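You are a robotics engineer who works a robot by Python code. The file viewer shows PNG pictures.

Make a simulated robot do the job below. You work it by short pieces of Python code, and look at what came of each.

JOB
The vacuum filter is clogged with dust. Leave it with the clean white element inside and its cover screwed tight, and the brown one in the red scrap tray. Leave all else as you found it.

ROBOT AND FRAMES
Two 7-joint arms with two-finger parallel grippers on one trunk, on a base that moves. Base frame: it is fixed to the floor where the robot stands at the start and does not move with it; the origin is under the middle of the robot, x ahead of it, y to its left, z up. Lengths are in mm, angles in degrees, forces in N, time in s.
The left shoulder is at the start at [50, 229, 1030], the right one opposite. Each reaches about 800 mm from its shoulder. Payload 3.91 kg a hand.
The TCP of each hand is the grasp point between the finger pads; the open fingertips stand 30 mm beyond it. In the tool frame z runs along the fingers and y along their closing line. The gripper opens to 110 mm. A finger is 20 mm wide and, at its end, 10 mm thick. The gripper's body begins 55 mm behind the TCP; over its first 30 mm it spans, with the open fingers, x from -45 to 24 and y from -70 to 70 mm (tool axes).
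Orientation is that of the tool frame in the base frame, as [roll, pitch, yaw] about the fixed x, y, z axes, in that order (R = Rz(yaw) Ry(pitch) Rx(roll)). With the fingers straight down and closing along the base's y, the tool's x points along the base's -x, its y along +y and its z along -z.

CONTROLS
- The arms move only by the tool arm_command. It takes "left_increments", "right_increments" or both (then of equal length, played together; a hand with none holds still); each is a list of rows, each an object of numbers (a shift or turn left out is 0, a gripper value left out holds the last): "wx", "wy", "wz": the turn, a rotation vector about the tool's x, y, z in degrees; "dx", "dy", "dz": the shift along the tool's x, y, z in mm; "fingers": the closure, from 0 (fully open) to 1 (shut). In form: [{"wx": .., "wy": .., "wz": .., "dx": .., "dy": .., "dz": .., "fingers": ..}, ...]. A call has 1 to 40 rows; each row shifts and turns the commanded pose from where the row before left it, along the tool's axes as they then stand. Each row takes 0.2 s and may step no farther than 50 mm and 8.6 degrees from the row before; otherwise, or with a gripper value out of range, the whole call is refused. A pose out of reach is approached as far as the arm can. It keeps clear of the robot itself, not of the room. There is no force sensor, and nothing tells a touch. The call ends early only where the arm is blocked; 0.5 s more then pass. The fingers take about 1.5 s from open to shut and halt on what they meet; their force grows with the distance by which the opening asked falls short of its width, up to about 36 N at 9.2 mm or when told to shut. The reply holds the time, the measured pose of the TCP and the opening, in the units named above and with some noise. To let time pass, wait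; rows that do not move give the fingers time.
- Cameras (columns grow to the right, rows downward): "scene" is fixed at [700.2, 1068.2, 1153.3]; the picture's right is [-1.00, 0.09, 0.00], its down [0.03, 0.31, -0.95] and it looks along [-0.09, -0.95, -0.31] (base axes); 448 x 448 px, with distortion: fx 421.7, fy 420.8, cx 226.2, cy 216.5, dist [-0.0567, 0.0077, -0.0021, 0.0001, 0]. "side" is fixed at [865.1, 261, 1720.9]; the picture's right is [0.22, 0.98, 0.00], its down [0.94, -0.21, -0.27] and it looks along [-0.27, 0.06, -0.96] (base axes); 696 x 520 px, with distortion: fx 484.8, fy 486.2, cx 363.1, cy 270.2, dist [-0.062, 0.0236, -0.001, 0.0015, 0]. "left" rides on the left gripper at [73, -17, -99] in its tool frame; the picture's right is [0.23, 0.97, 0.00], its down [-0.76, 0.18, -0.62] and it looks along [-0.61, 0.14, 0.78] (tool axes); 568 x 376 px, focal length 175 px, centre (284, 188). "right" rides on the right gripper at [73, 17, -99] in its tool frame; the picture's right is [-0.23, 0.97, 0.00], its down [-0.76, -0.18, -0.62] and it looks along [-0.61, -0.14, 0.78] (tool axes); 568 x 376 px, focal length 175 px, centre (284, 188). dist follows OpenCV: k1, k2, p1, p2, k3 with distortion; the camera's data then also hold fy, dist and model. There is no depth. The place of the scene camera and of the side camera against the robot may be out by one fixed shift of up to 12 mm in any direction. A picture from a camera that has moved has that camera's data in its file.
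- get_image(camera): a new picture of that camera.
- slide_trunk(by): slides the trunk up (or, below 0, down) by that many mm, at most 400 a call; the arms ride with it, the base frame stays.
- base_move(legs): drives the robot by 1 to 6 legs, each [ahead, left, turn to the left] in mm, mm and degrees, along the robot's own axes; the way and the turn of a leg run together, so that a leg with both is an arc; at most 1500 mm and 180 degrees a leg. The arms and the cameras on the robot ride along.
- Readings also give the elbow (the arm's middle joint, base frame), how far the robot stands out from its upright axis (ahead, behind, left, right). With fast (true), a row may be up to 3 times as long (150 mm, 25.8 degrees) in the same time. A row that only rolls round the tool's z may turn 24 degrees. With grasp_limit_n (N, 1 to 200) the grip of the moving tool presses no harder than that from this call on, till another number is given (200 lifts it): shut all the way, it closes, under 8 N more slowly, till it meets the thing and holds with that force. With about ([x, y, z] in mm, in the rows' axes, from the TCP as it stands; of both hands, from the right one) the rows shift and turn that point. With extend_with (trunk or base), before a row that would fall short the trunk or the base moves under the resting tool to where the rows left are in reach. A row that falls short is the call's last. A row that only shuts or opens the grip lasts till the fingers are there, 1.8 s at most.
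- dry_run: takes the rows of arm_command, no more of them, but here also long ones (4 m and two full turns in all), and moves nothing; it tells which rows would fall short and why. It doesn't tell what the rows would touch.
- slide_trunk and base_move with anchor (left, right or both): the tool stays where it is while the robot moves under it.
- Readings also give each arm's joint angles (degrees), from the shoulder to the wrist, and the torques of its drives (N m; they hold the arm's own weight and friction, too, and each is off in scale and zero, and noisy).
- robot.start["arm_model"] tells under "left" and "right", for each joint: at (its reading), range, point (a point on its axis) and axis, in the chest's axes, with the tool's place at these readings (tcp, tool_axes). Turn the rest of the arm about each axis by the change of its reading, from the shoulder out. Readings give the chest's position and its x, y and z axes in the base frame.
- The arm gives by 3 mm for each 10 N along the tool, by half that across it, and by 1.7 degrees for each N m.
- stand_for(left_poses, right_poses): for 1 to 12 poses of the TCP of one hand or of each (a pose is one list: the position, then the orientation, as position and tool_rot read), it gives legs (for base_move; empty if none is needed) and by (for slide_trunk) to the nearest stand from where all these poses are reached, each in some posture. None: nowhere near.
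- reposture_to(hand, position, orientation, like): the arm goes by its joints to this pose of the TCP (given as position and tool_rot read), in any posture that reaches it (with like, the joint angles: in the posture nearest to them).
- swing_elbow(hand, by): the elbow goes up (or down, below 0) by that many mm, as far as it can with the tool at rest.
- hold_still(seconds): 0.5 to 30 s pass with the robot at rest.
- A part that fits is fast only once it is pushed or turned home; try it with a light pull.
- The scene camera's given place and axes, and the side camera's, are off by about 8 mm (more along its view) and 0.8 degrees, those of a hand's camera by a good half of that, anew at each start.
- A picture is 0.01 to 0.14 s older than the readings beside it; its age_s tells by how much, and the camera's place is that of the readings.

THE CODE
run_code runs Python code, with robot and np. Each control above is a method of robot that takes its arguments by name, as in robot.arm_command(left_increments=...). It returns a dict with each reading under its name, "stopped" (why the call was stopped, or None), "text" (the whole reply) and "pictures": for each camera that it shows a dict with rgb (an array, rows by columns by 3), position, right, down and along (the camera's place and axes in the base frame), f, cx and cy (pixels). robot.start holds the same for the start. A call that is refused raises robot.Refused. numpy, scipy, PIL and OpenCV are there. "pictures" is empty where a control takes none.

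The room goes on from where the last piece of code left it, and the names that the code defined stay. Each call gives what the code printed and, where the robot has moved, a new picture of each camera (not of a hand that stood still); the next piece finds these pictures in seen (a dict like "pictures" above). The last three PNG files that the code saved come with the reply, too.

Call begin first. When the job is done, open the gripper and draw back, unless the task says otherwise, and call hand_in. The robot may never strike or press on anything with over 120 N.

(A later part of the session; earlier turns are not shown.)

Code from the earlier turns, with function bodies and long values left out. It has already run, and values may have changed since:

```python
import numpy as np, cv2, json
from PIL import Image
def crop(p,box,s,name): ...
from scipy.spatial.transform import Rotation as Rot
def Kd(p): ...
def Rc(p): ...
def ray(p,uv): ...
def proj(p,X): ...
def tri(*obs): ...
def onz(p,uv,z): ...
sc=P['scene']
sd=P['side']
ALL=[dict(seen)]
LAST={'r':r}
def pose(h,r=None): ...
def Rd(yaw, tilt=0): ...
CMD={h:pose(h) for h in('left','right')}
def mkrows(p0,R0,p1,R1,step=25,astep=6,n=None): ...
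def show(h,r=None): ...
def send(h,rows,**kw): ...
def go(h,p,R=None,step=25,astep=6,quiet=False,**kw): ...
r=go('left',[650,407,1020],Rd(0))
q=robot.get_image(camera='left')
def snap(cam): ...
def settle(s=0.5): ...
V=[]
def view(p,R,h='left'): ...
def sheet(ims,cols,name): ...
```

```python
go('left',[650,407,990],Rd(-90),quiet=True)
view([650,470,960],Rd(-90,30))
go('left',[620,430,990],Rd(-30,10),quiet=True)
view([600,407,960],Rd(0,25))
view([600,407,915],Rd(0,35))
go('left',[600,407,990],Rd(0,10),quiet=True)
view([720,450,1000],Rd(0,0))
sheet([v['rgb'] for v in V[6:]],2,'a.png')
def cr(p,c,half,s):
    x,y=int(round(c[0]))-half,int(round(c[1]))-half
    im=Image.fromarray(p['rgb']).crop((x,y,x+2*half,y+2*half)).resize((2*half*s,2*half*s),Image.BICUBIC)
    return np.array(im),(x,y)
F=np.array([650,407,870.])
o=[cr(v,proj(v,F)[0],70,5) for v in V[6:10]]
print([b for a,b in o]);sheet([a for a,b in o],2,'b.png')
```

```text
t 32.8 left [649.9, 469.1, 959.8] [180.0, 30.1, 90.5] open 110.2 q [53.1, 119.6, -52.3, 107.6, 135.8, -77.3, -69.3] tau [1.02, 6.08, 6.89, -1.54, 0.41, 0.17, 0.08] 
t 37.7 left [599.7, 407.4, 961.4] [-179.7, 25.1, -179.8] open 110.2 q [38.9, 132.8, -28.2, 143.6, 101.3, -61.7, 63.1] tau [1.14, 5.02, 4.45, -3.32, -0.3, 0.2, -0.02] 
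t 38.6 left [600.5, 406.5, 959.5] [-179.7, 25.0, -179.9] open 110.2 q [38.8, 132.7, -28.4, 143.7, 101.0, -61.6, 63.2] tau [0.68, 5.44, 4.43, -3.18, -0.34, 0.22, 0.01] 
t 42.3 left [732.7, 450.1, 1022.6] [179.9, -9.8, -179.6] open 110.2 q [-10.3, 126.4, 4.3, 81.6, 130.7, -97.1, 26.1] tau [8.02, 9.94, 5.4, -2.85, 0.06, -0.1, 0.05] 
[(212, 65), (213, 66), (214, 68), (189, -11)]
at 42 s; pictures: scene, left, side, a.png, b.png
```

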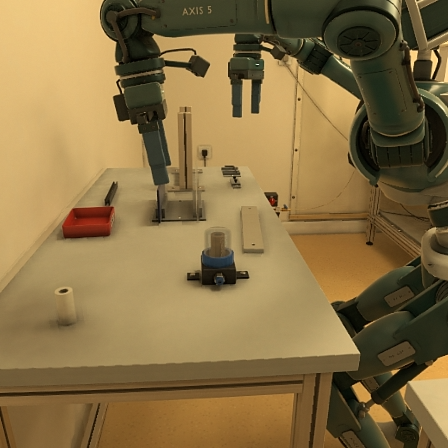

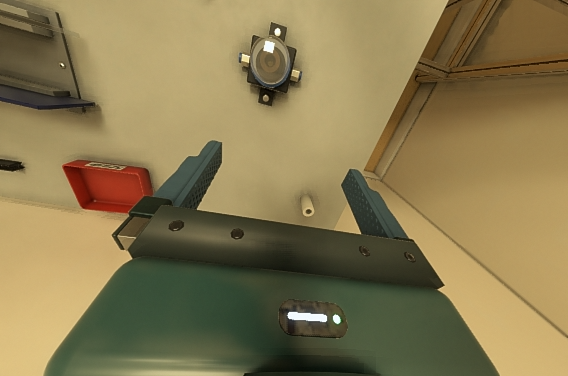

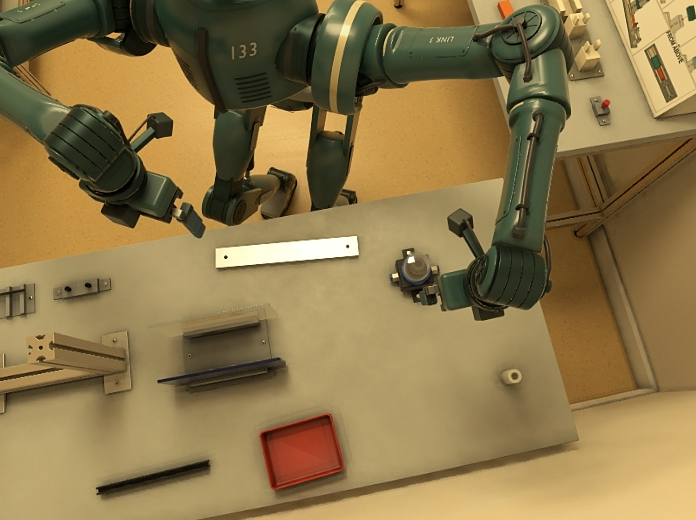

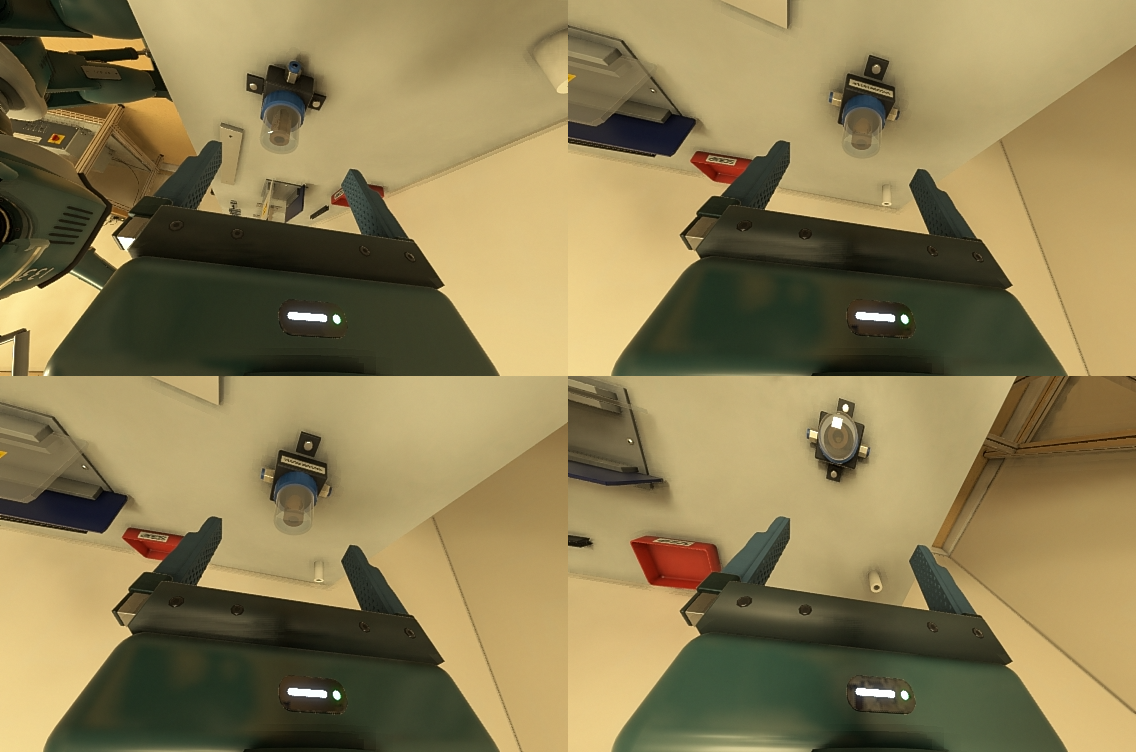

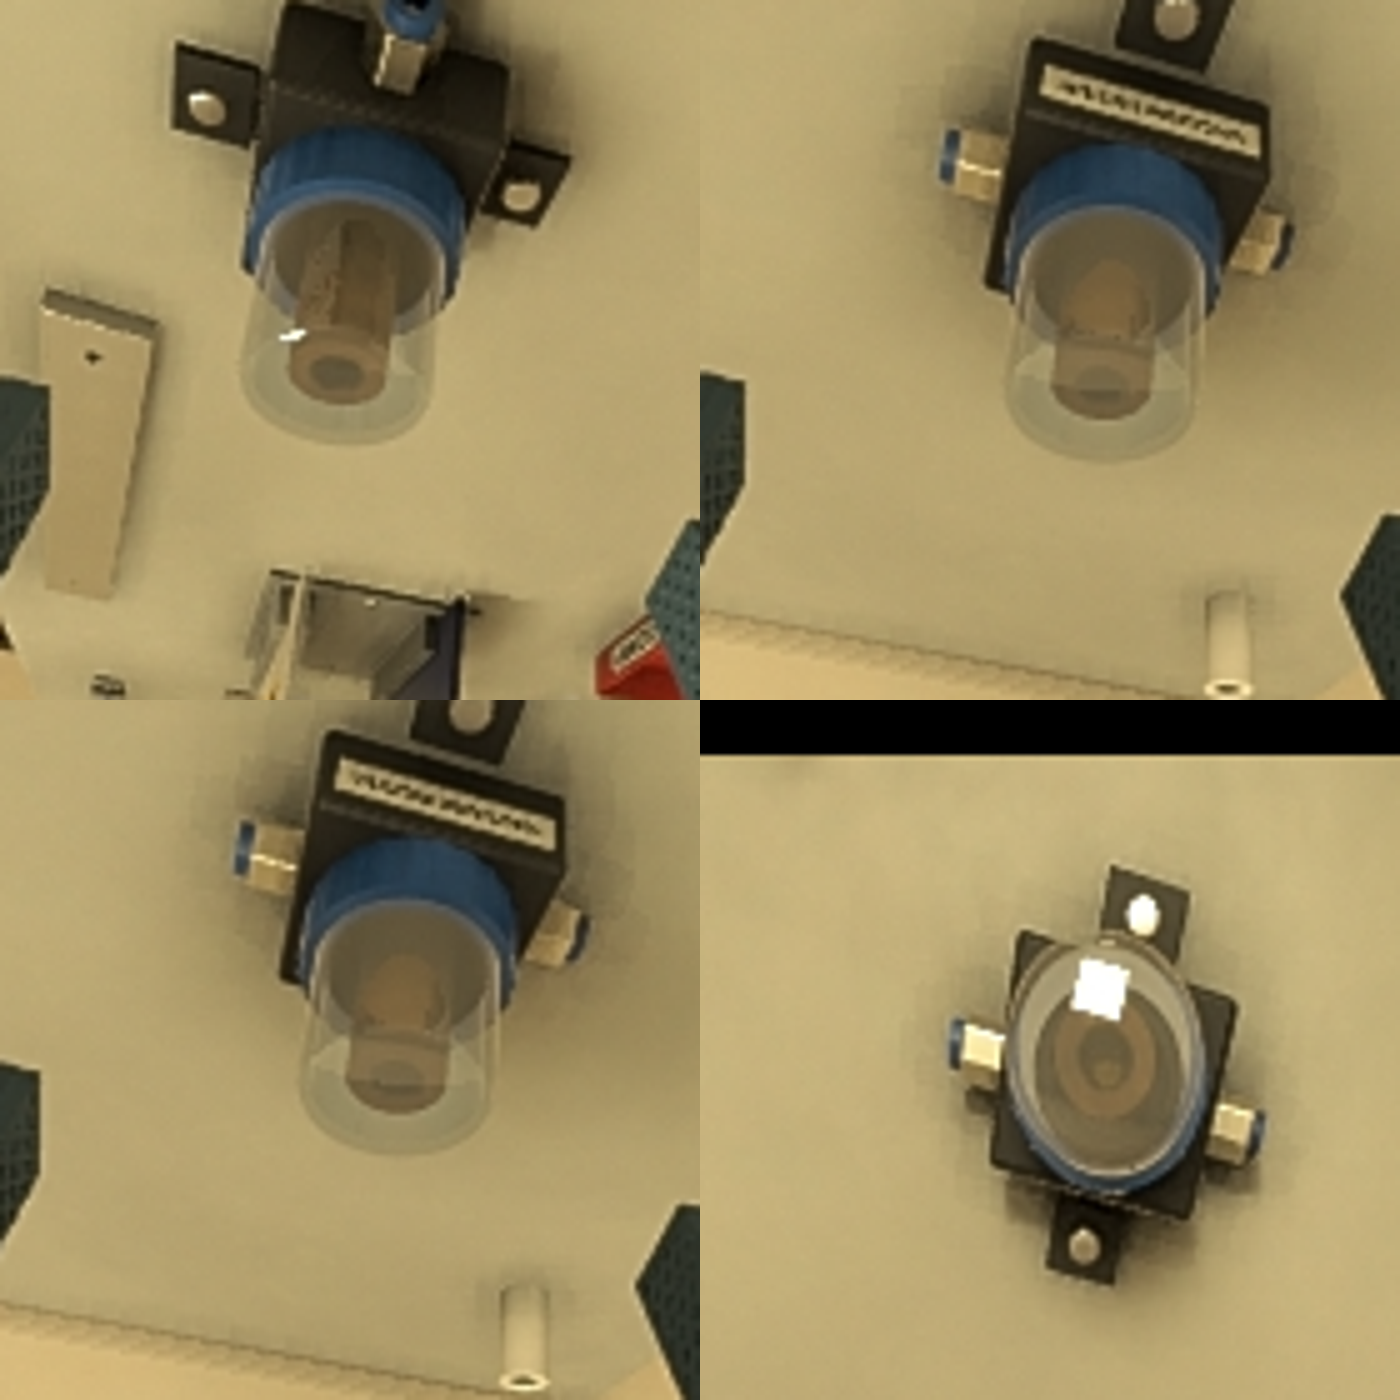

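```python
def go(h,p,R=None,step=25,astep=6,quiet=False,tol=3,**kw):
    p0,R0=CMD[h]; R=R0 if R is None else R
    p=np.array(p,float)
    r=send(h,mkrows(p0,R0,p,R,step,astep),**kw)
    pm,Rm=pose(h);e=pm-p;ea=(Rm*R.inv()).as_rotvec(degrees=True)
    CMD[h]=(p,R)
    if not quiet: show(h); print('   err',e.round(1),ea.round(2))
    if r['stopped'] or np.linalg.norm(e)>tol or np.linalg.norm(ea)>tol:
        print(r['text']);CMD[h]=pose(h);raise RuntimeError('off target %s %s'%(e.round(1),ea.round(1)))
    return r
CMD['left']=pose('left')
W=[ALL[0]['left'],ALL[1]['left']]
print(tri((V[0],(301,78.5)),(V[3],(263.5,85)),(V[6],(254,86))))
print(tri((V[2],(261.5,106.5)),(V[4],(308,104)),(V[5],(285.5,88))))
print(tri((V[0],(213,15)),(V[2],(381,87.5)),(V[3],(198.5,128))))
print(tri((V[2],(90,119)),(V[3],(447,162)),(V[9],(308,213))))
print(tri((V[0],(84,110)),(V[9],(62,65))))
feat={'b1':tri((V[0],(301,78.5)),(V[3],(263.5,85)),(V[6],(254,86)))[0],
'b2':tri((V[2],(261.5,106.5)),(V[4],(308,104)),(V[5],(285.5,88)))[0],
'h':tri((V[0],(213,15)),(V[2],(381,87.5)),(V[3],(198.5,128)))[0],
'w':tri((V[2],(90,119)),(V[3],(447,162)),(V[9],(308,213)))[0],
'pb':tri((V[0],(84,110)),(V[9],(62,65)))[0]}
ims=[];ORG={}
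for n,X in feat.items():
    for i,v in enumerate(V):
        c=proj(v,X)[0]
        if not(0<c[0]<568 and 0<c[1]<376): c=(-100,-100)
        a,b=cr(v,c,10,8);ims.append(a);ORG[n,i]=b
sheet(ims,10,'a.png')
```

```text
(array([603.7, 416.5, 813.5]), [2.0, 2.1, 1.2])
(array([685.4, 412.8, 823.4]), [0.8, 0.6, 0.7])
(array([568.7, 309.9, 826.5]), [1.8, 1.7, 0.5])
(array([863. , 534.3, 855.8]), [4.6, 5.5, 8.2])
(array([718.1, 113.8, 801.1]), [0.9, 0.9])
at 42 s; pictures: a.png
```

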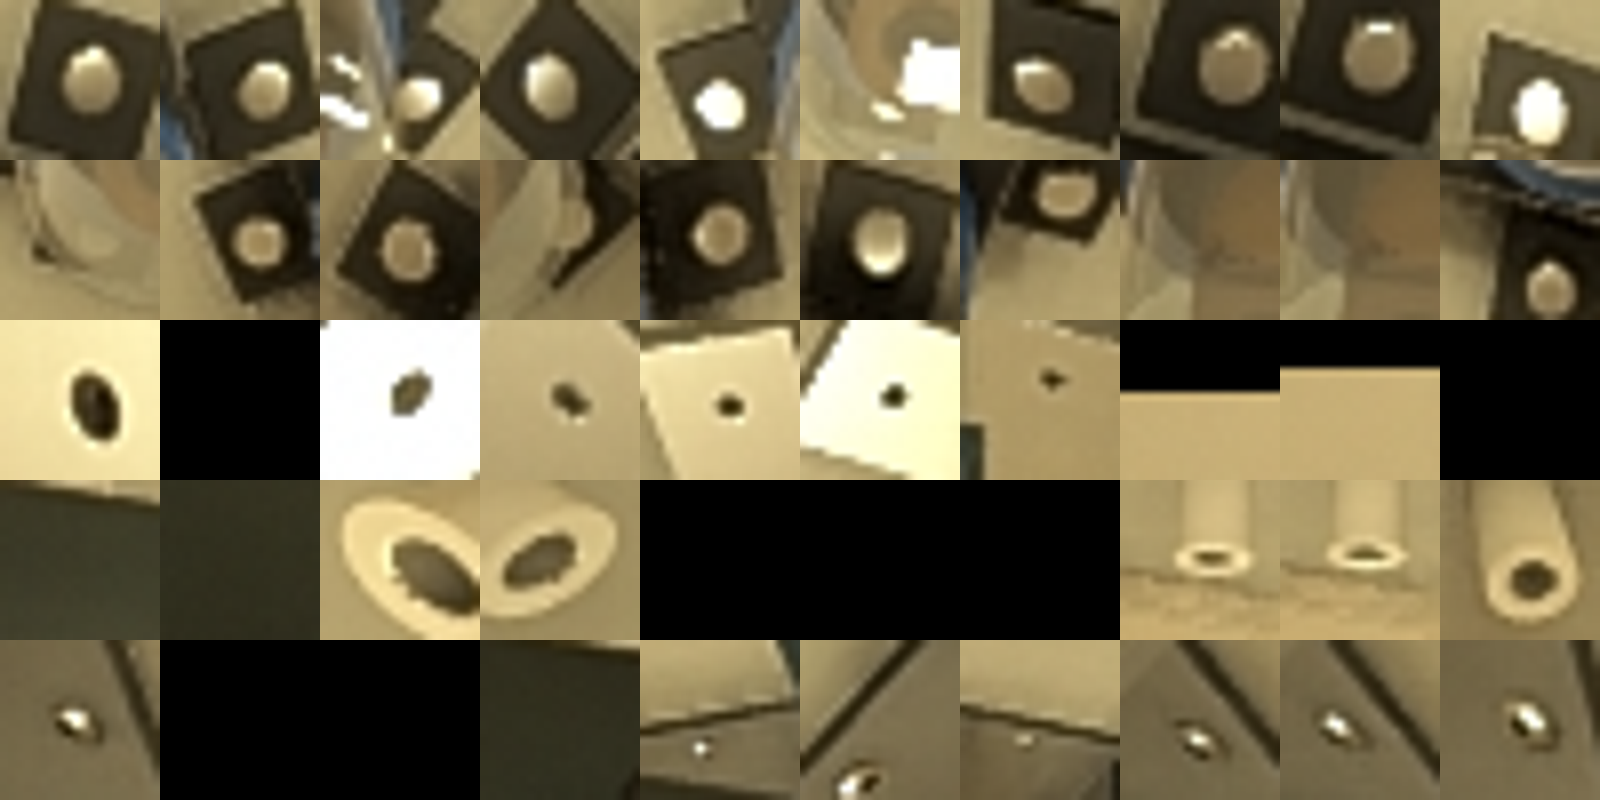

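```python
from scipy.optimize import least_squares
pk={'b1':{0:(92,80),1:(266,90),3:(551,87),4:(720,104),6:(1044,86),7:(1234,68),8:(1377,56),9:(1540,111)},
'b2':{1:(260,242),2:(408,250),4:(720,234),5:(881,241),6:(1067,194),9:(1551,287)},
'h':{0:(96,406),2:(411,393),3:(570,400),4:(730,405),5:(893,396),6:(1052,379)},
'w':{2:(436,576),3:(540,562),7:(1213,558),8:(1367,554),9:(1532,581)},
'pb':{0:(77,724),4:(703,748),5:(858,781),6:(1025,740),7:(1200,743),8:(1340,727),9:(1532,724)}}
OBS=[]
for j,(n,d) in enumerate(pk.items()):
    for i,(x,y) in d.items(): OBS.append((n,i,np.array(ORG[n,i])+np.array([x-160*i,y-160*j])/8))
for v in V:
    p,R=pose('left',v['r']);print(R.inv().apply(v['position']-p).round(1),R.inv().apply(v['along']).round(4),R.inv().apply(v['right']).round(4))
def corr(p,c):
    q=dict(p);M=Rc(p);q['position']=np.array(p['position'])+M.T@c[:3]
    M2=Rot.from_rotvec(c[3:6],degrees=True).as_matrix()@M
    q['right'],q['down'],q['along']=M2;return q
names=list(pk)
def res(x):
    c=x[:6];Xs=x[6:21].reshape(5,3);e=x[21:].reshape(-1,6)
    cams=[corr(v,c+e[i]) for i,v in enumerate(V)]
    o=[(proj(cams[i],Xs[names.index(n)])[0]-uv)/0.3 for n,i,uv in OBS]
    return np.concatenate([np.ravel(o),c[:3]/4,c[3:]/0.5,(e/[.3,.3,.3,.07,.07,.07]).ravel()])
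x0=np.concatenate([np.zeros(6),np.ravel([feat[n] for n in names]),np.zeros(6*len(V))])
s=least_squares(res,x0);sig=np.sqrt(np.diag(np.linalg.inv(s.jac.T@s.jac)))
print(s.x[:6].round(2),sig[:6].round(2));print(s.x[6:21].reshape(5,3).round(1),sig[6:21].round(1));print(np.sqrt(np.mean(s.fun[:2*len(OBS)]**2))*.3, s.cost*2)
CL=s.x[:6].copy();FE=dict(zip(names,s.x[6:21].reshape(5,3)))
print((s.fun[:2*len(OBS)]*.3).round(1))
```

```text
[ 72.4 -16.3 -98.8] [-0.6079  0.1404  0.7816] [0.227  0.9739 0.0015]
[ 72.6 -17.5 -99.4] [-0.6064  0.1424  0.7823] [ 2.281e-01  9.736e-01 -3.000e-04]
[ 73.5 -18.3 -99.3] [-0.6079  0.1415  0.7812] [2.273e-01 9.738e-01 5.000e-04]
[ 72.2 -17.7 -96.9] [-0.6087  0.141   0.7809] [0.2269 0.9739 0.001 ]
[ 72.8 -16.4 -97.7] [-0.6088  0.141   0.7806] [ 0.224   0.9747 -0.0013]
[ 73.3 -17.8 -98.3] [-0.6055  0.1434  0.7828] [ 0.2275  0.9738 -0.0024]
[ 72.8 -16.6 -99.1] [-0.6067  0.1395  0.7825] [0.2258 0.9742 0.0015]
[ 72.8 -17.  -98.3] [-0.6061  0.1424  0.7824] [ 0.227   0.9738 -0.0014]
[ 74.2 -18.  -98.2] [-0.6075  0.1428  0.7814] [2.290e-01 9.734e-01 2.000e-04]
[  72.   -16.6 -100. ] [-0.6071  0.1426  0.7818] [ 0.2245  0.9745 -0.0036]
[-2.73 -1.29 -7.53 -0.17  0.05 -0.29] [0.48 1.13 1.79 0.13 0.15 0.16]
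[[598.7 416.6 805.5]
 [687.5 414.8 805.4]
 [561.2 300.9 808.2]
 [872.3 538.8 848.1]
 [711.9 107.8 804.1]] [0.4 0.3 0.8 0.3 0.3 1.  0.9 0.8 1.1 1.7 1.2 1.3 1.1 2.2 1. ]
0.16890942182073101 45.73699969834432
[-0.1  0.1 -0.1 -0.   0.1  0.   0.   0.2 -0.3 -0.3 -0.4 -0.1  0.4  0.2
  0.  -0.  -0.   0.1  0.3  0.1  0.1 -0.2  0.1  0.2  0.  -0.1 -0.1  0.3
 -0.1 -0.  -0.3 -0.  -0.1 -0.  -0.2  0.   0.2  0.1  0.2 -0.   0.1 -0.1
  0.3  0.  -0.1 -0.  -0.3 -0.  -0.  -0.2  0.  -0.2  0.2 -0.2 -0.1 -0.
  0.4  0.2  0.  -0.1 -0.   0.2 -0.1 -0.1]
at 42 s; pictures: none, as the robot has not moved
```

```python
from PIL import ImageDraw
def overlay(p,box,s,lines=(),pts=(),name=None):
    im=Image.fromarray(p['rgb']).crop(box);im=im.resize((im.width*s,im.height*s),Image.BICUBIC);d=ImageDraw.Draw(im)
    for cam,X,col in lines:
        uv=(proj(cam,X)-box[:2])*s;d.line([tuple(a) for a in uv],fill=col,width=1)
    for cam,X,col in pts:
        for a in (proj(cam,X)-box[:2])*s:d.ellipse([a[0]-2,a[1]-2,a[0]+2,a[1]+2],outline=col)
    if name: im.save(name)
    return np.array(im)
def tips(p,R,op=110.2,z=30):
    return [p+R.apply([[x,sg*y,z] for x,y in[(10,op/2),(-10,op/2),(-10,op/2+10),(10,op/2+10),(10,op/2)]]) for sg in(1,-1)]
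v=V[9];p,R=pose('left',v['r'])
L=[(v,t,'red') for t in tips(p,R)]+[(corr(v,CL),t,'lime') for t in tips(p,R)]
overlay(v,(170,120,400,230),6,L,name='a.png')
ims=[]
for i in (0,1,2,3,4,6):
    v=V[i];p,R=pose('left',v['r']);c=proj(v['scene'],p+R.apply([0,0,20]))[0].astype(int)
    ims.append(overlay(v['scene'],(c[0]-50,c[1]-35,c[0]+50,c[1]+35),7,[(v['scene'],t,'red') for t in tips(p,R)]))
sheet(ims,2,'b.png')
```

```text
at 42 s; pictures: a.png, b.png
```

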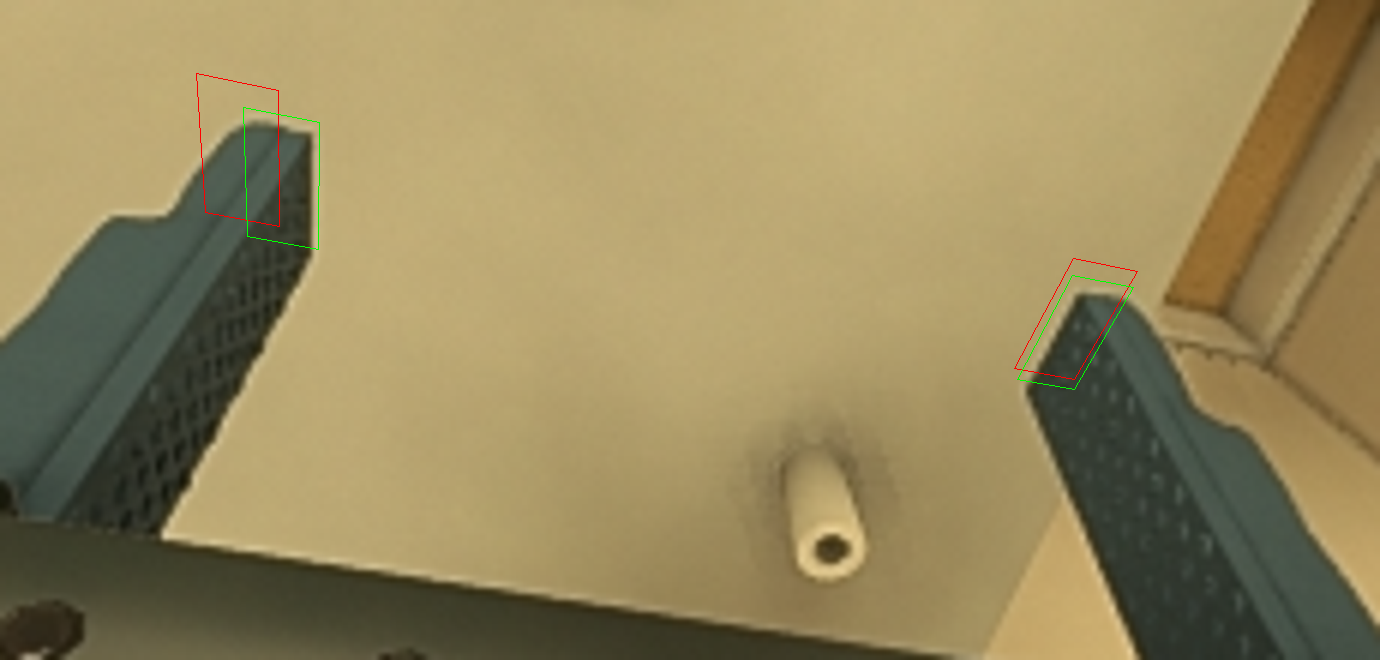

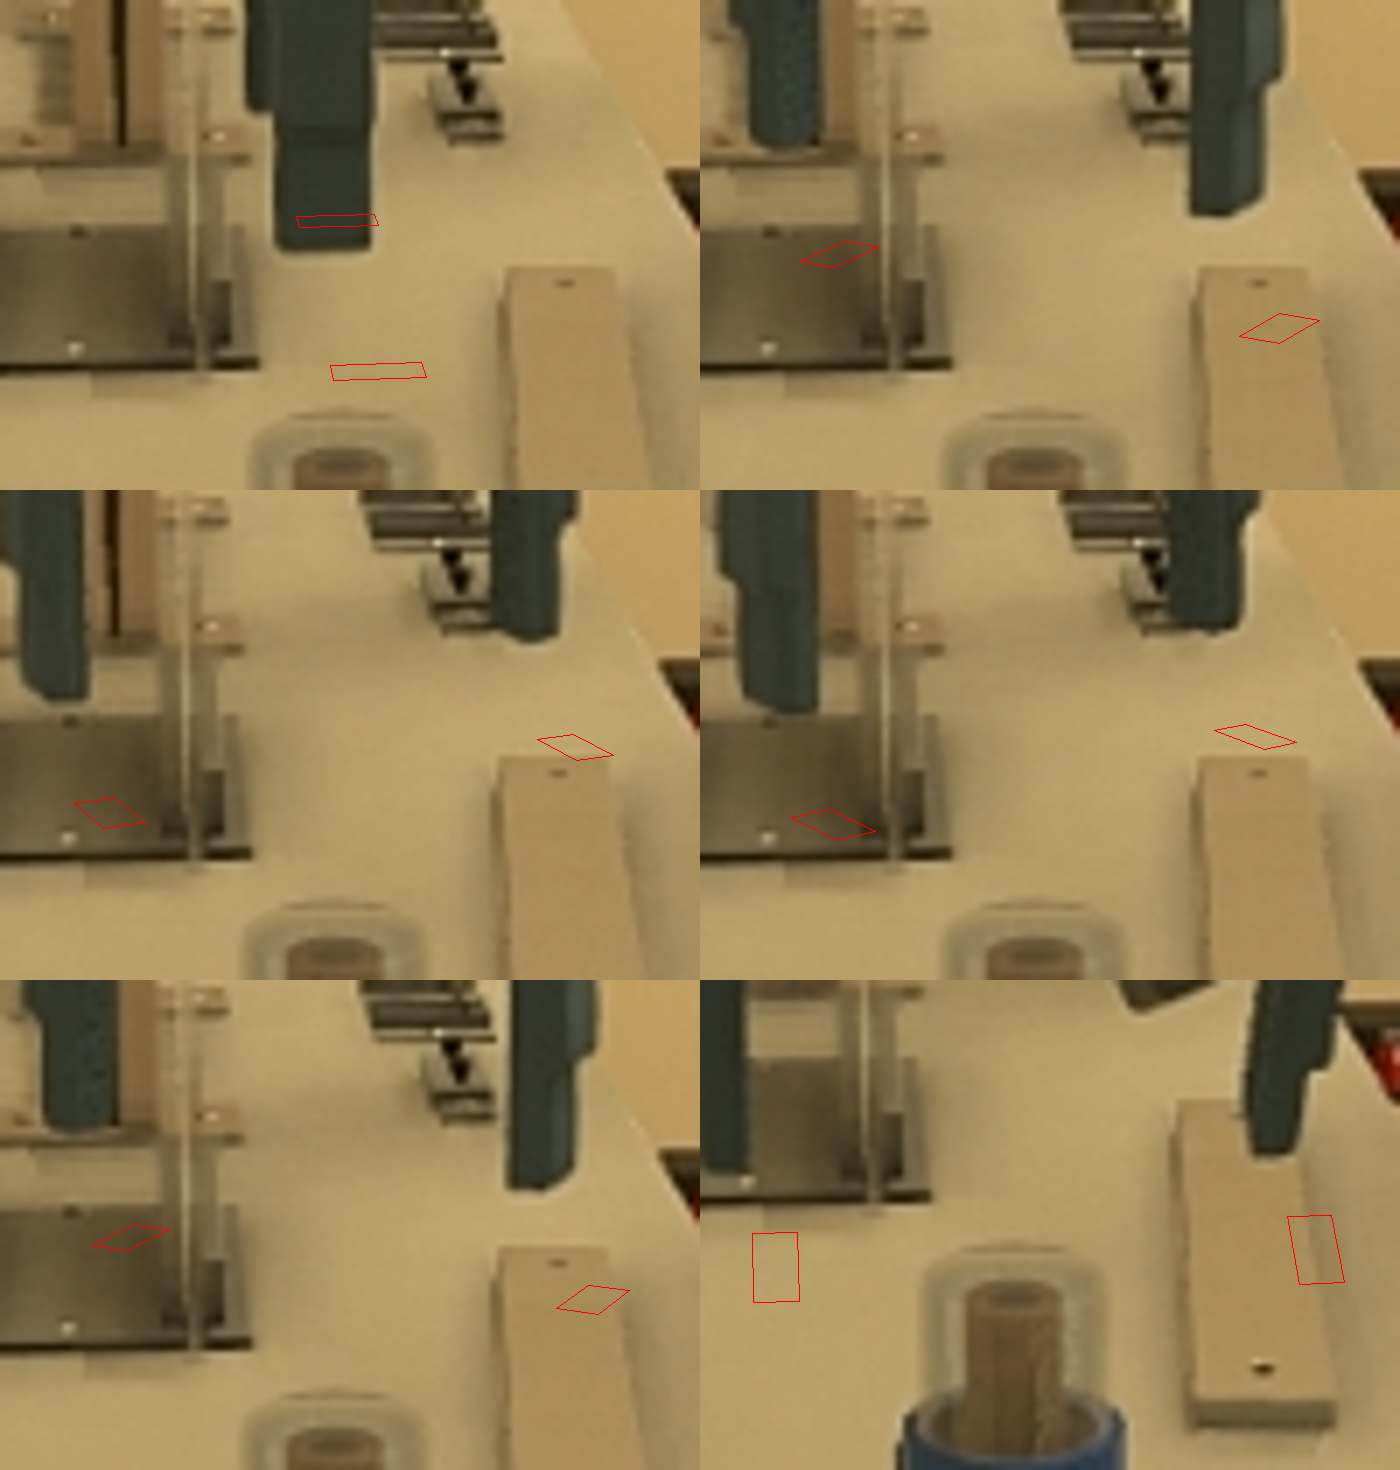

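```python
crop(sc,(150,195,280,305),10,'a.png')
crop(sd,(200,220,460,380),5,'b.png')
F=(FE['b1']+FE['b2'])/2;print(F)
def circ(c,r,z,n=48):
    a=np.linspace(0,2*np.pi,n+1);return np.c_[c[0]+r*np.cos(a),c[1]+r*np.sin(a),np.full(n+1,z)]
def fover(v,cam,circs,half=45,s=8,ctr=None):
    c=proj(cam,[F[0],F[1],855] if ctr is None else ctr)[0].astype(int)
    return overlay(v,(c[0]-half,c[1]-half,c[0]+half,c[1]+half),s,[(cam,X,col) for X,col in circs])
C=[(circ(F,26,832),'red'),(circ(F,26,850),'red'),(circ(F,22,890),'lime'),(circ(F,11.5,880),'yellow')]
sheet([fover(V[i],corr(V[i],CL),C) for i in(0,4,6,7)],2,'c.png')
```

```text
[643.08951017 415.67232847 805.45280999]
at 42 s; pictures: a.png, b.png, c.png
```

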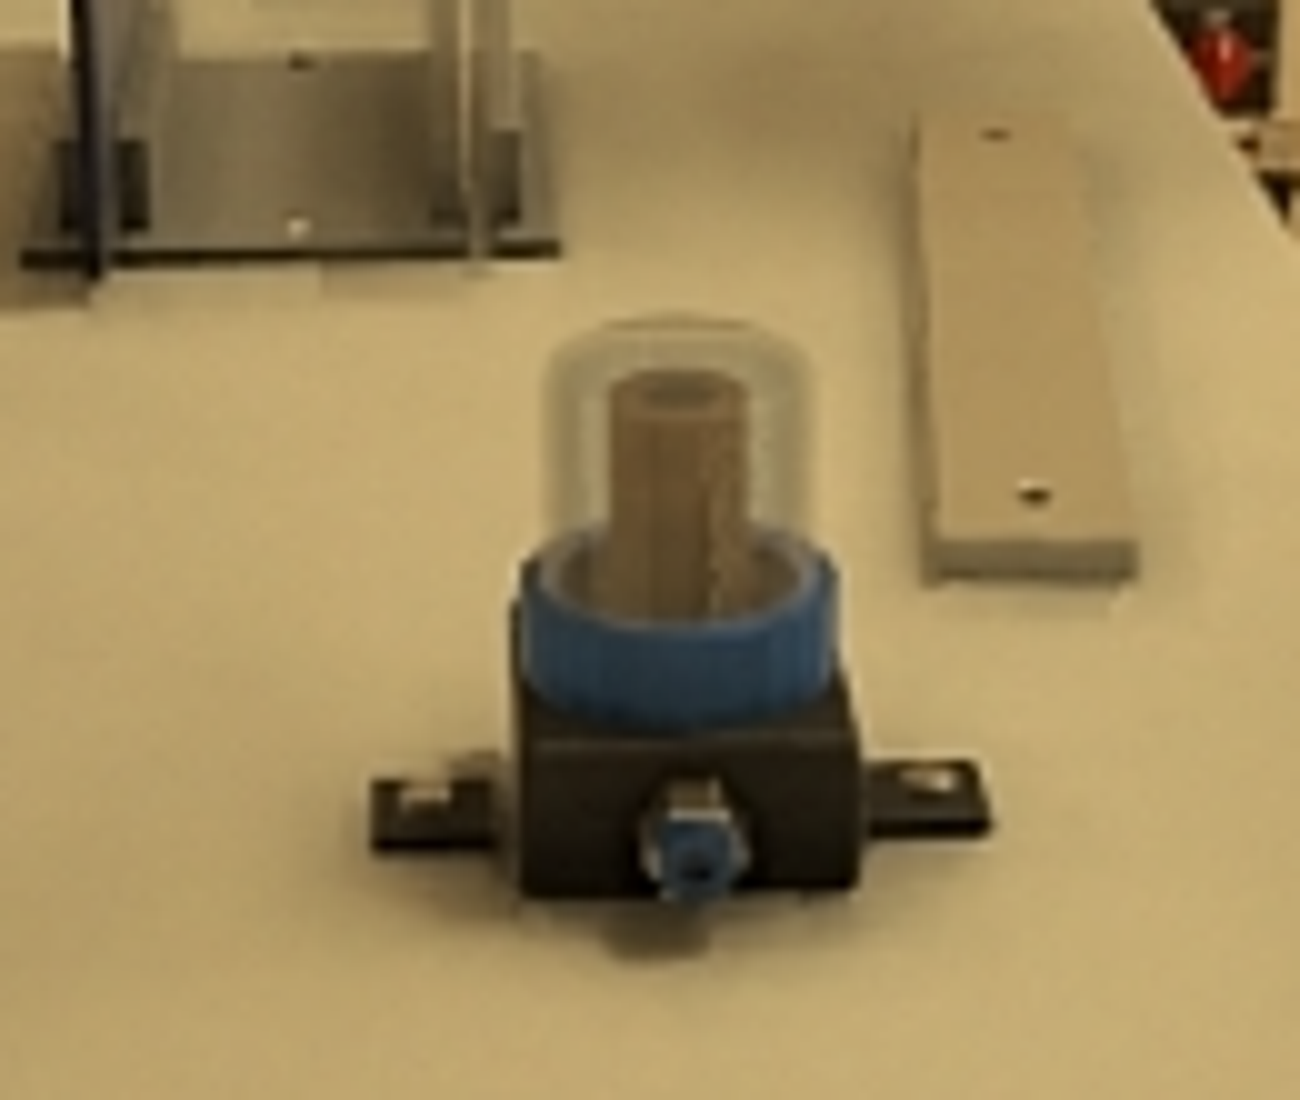

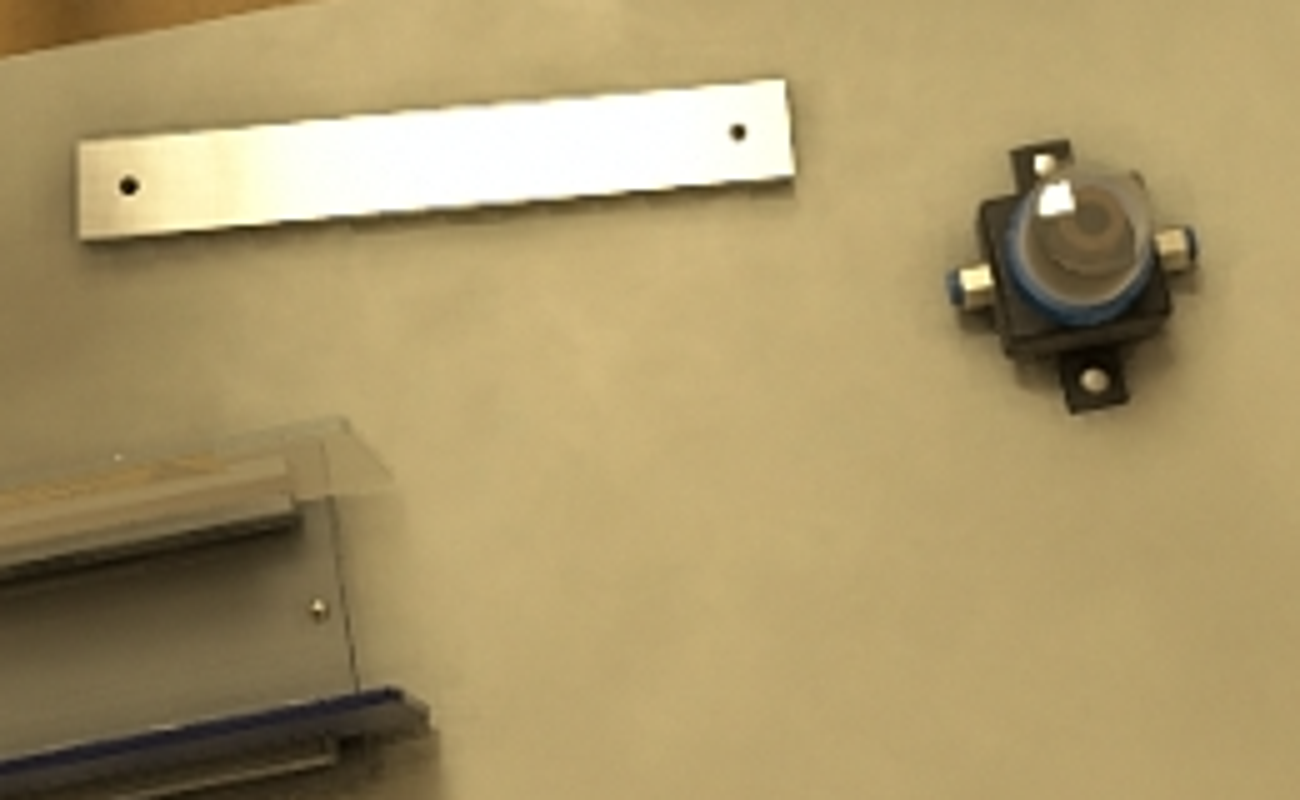

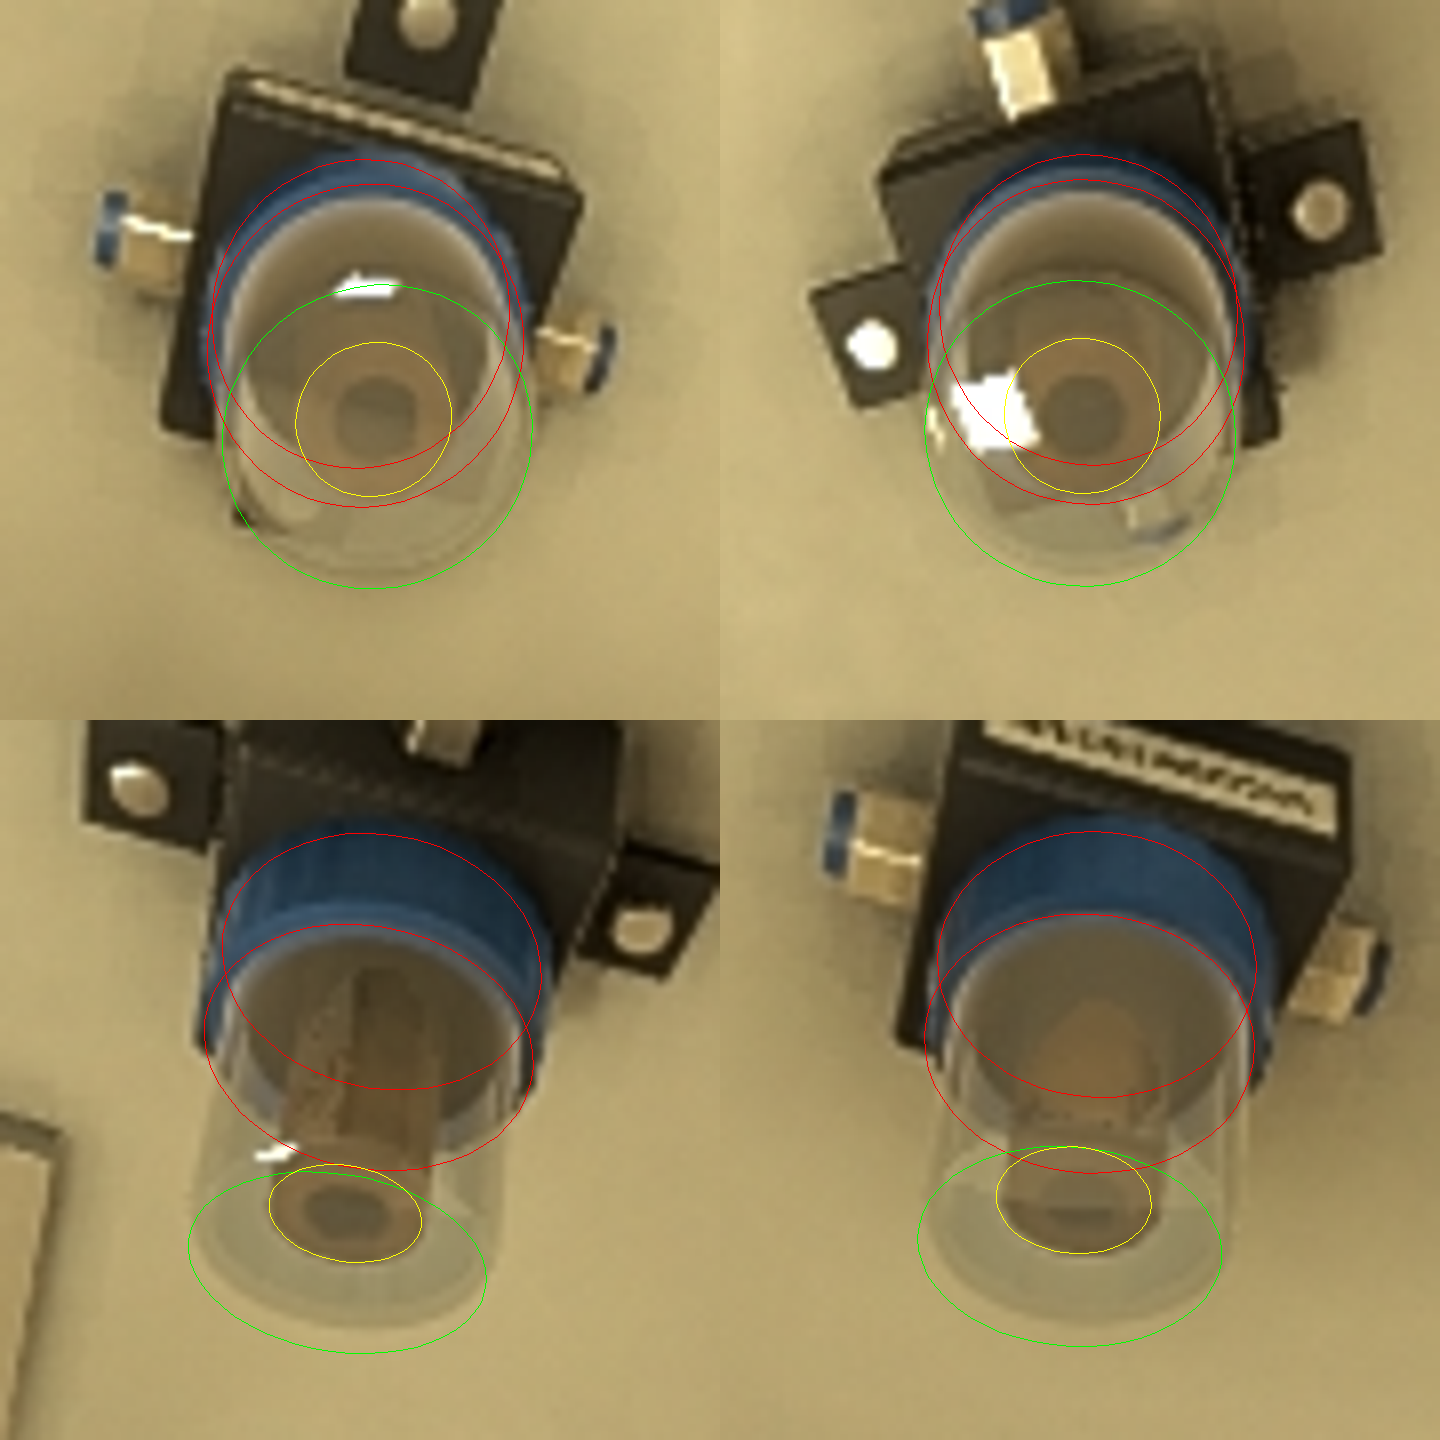

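```python
def fitcam(p,obs):
    f=lambda c:np.concatenate([np.ravel([(proj(corr(p,c),X)[0]-uv)/.3 for X,uv in obs]),c[:3]/12,c[3:]/0.8])
    s=least_squares(f,np.zeros(6));print(s.x.round(2),(s.fun[:-6]*.3).round(1));return s.x
CS=fitcam(sc,[(FE['b1'],(242.8,272.8)),(FE['b2'],(192.5,274.3)),(FE['h'],(253.4,244.5)),(FE['pb'],(179.8,217.6)),(FE['w'],(63.7,290.9)),([F[0],F[1],879],(217.9,234.2))])
CD=fitcam(sd,[(FE['b1'],(408.8,252.6)),(FE['b2'],(418.8,295.8)),(FE['h'],(347.6,246.4)),(FE['pb'],(263.6,341.6)),(FE['w'],(514.6,376.1)),([F[0],F[1],879],(418.5,263.7))])
SC=corr(sc,CS);SD=corr(sd,CD)
print('tray',tri((SC,(110,222)),(SD,(331,414))),tri((SC,(63,224)),(SD,(344,470))))
go('left',[F[0],F[1],980],Rd(-60))
go('left',[F[0],F[1],960],Rd(-170))
go('left',[F[0],F[1],900],Rd(-170))
def avgpose(h='left',n=6):
    ps=[];Rs=[];ts=[]
    for i in range(n):
        r=settle(0.5);p,R=pose(h);ps.append(p);Rs.append(R);ts.append(r[h+'_joint torques'])
    return np.mean(ps,0),Rot.concatenate(Rs).mean(),np.mean(ts,0)
p,R,t=avgpose();print(p.round(2),(R*CMD['left'][1].inv()).as_rotvec(degrees=True).round(2),t.round(2))
v=snap('left');C=[(circ(F,27.5,830),'red'),(circ(F,27.5,847),'red'),(circ(F,11.5,879),'yellow')]
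Image.fromarray(fover(v,corr(v,CL),C,half=70,s=6)).save('a.png')
```

```text
[  5.78  13.3  -10.45   1.21  -0.51   0.22] [ 0.1 -0.4  0.1 -0.4  0.1  0.4 -0.1 -0.  -0.1  0.1 -0.1  0.3]
[-3.07 -1.34  4.3   0.29 -0.44  0.38] [ 0.2  0.1  0.1  0.2  0.1 -0.2  0.   0.2 -0.1 -0.  -0.2 -0.3]
tray (array([863.7, 207.5, 832.5]), [2.7, 2.7]) (array([961.3, 211.2, 832.2]), [1.1, 1.1])
t 44.9 left [644.8, 416.3, 979.4] [180.0, 0.1, 119.7] open 110.2 q [21.5, 111.5, -7.8, 116.1, 114.5, -94.1, -9.0] tau [4.05, 8.18, 6.1, -2.32, 0.08, -0.06, 0.02] 
   err [ 1.7  0.6 -0.6] [-0.09 -0.05 -0.3 ]
t 49.3 left [643.4, 416.5, 960.5] [179.9, 0.0, 9.6] open 110.2 q [31.4, 100.5, -13.4, 117.6, 106.8, -101.7, -115.0] tau [4.42, 8.19, 6.4, -1.67, -0.11, -0.05, 0.05] 
   err [0.3 0.8 0.5] [-0.1  -0.02 -0.4 ]
t 50.4 left [643.7, 415.2, 899.0] [-180.0, 0.1, 9.7] open 110.2 q [32.4, 103.5, -27.7, 121.2, 102.6, -88.7, -115.9] tau [5.0, 8.38, 6.55, -0.95, 0.05, 0.01, 0.03] 
   err [ 0.6 -0.5 -1. ] [-0.02  0.1  -0.3 ]
[643.77 415.2  899.42] [-0.11  0.03 -0.3 ] [ 4.52  8.    6.36 -1.16 -0.03  0.03  0.02]
at 53 s; pictures: scene, left, side, a.png
```

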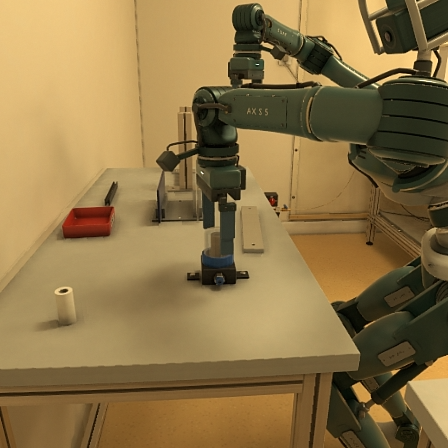

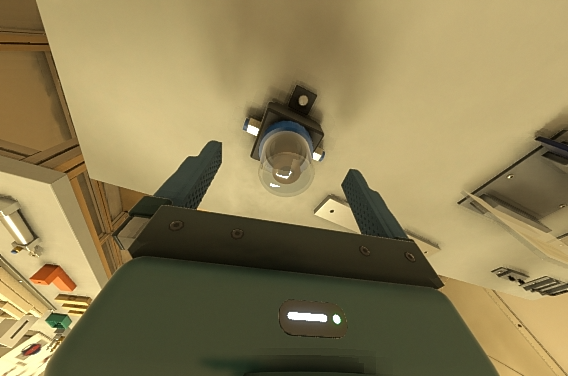

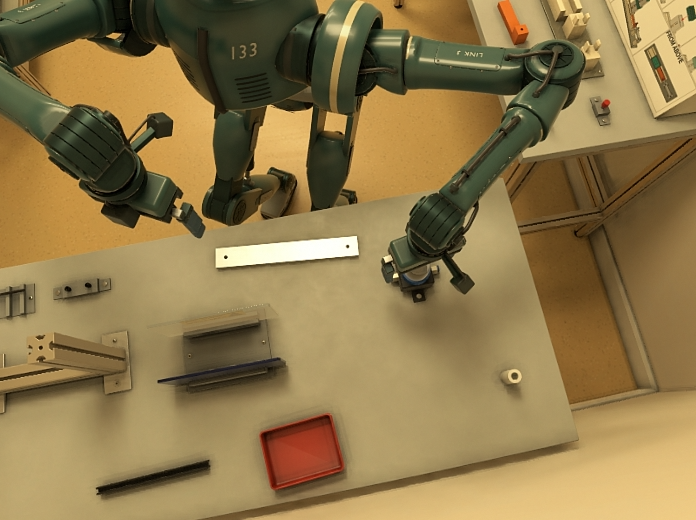

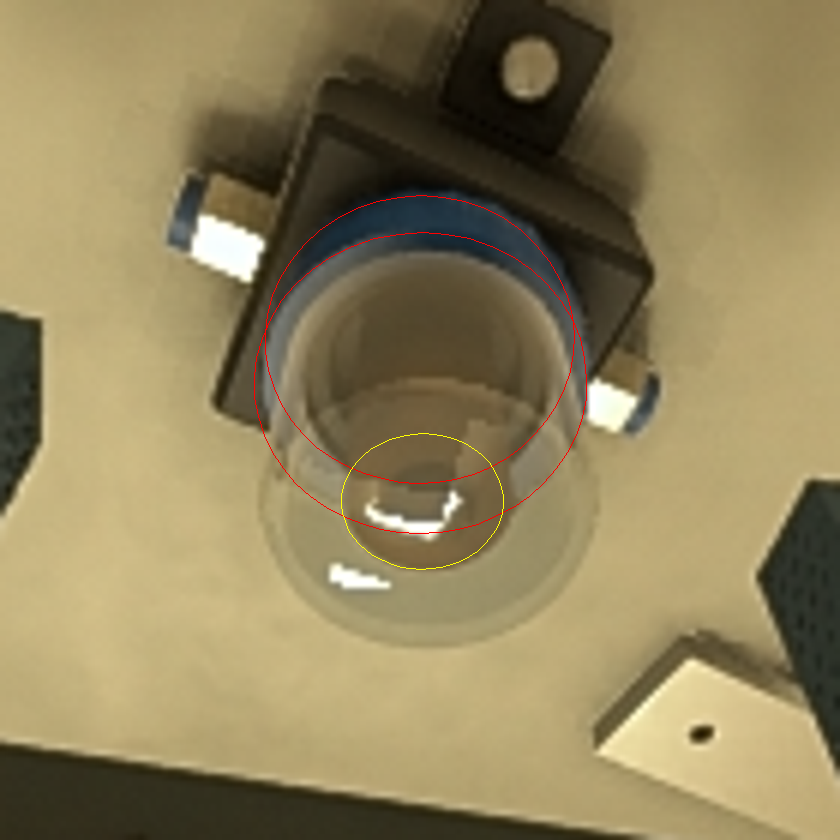

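```python
CMD['left']=(p,R)
def snapc(cam,pR=None):
    v=snap(cam)
    if cam=='left':
        if pR is not None: v.update(camfrom(*pR))
        return corr(v,CL)
    return corr(v,{'scene':CS,'side':CD}[cam])
_t=[pose('left',v['r']) for v in V]
C0=np.mean([R.inv().apply(v['position']-p) for v,(p,R) in zip(V,_t)],0)
A0=Rot.concatenate([R.inv()*Rot.from_matrix(Rc(v).T) for v,(p,R) in zip(V,_t)]).mean()
print(C0,A0.as_matrix().T.round(4))
def camfrom(p,R):
    M=(R*A0).as_matrix().T
    return dict(position=p+R.apply(C0),right=M[0],down=M[1],along=M[2])
def stat(n=4,h='left'):
    p,R,t=avgpose(h,n);print('pos',p.round(1),'dev',(p-CMD[h][0]).round(1),(R*CMD[h][1].inv()).as_rotvec(degrees=True).round(2),'open',LAST['r'][h+'_opening'],'tau',t.round(2),'q7',LAST['r'][h+'_joint angles'][6]);return p,R
def grip(f,h='left',**kw):
    r=send(h,[dict(fingers=f)],**kw);return r
go('left',[F[0],F[1],864],Rd(-180),step=8)
grip(0.35)
pR=stat()
v=snapc('left',pR);s_=snapc('scene')
sheet([fover(v,v,C,half=70,s=5),fover(s_,s_,C,half=50,s=7)],2,'a.png')
```

```text
[ 72.87042024 -17.23958022 -98.60571548] [[ 2.267e-01  9.740e-01 -4.000e-04]
 [-7.615e-01  1.770e-01 -6.236e-01]
 [-6.073e-01  1.417e-01  7.817e-01]]
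t 54.8 left [642.7, 416.4, 863.6] [-179.9, 0.2, 0.0] open 110.2 q [31.2, 103.3, -33.4, 122.4, 99.0, -82.8, -125.5] tau [4.54, 8.57, 6.04, -0.55, -0.07, 0.09, -0.02] 
   err [-0.4  0.7 -0.4] [ 0.1  0.2 -0. ]
pos [642.6 416.4 863.6] dev [-0.5  0.7 -0.5] [ 0.1  0.2 -0. ] open 72.1 tau [ 4.51  8.13  6.31 -0.84 -0.02  0.03  0.02] q7 -125.5
at 58 s; pictures: scene, left, side, a.png
```

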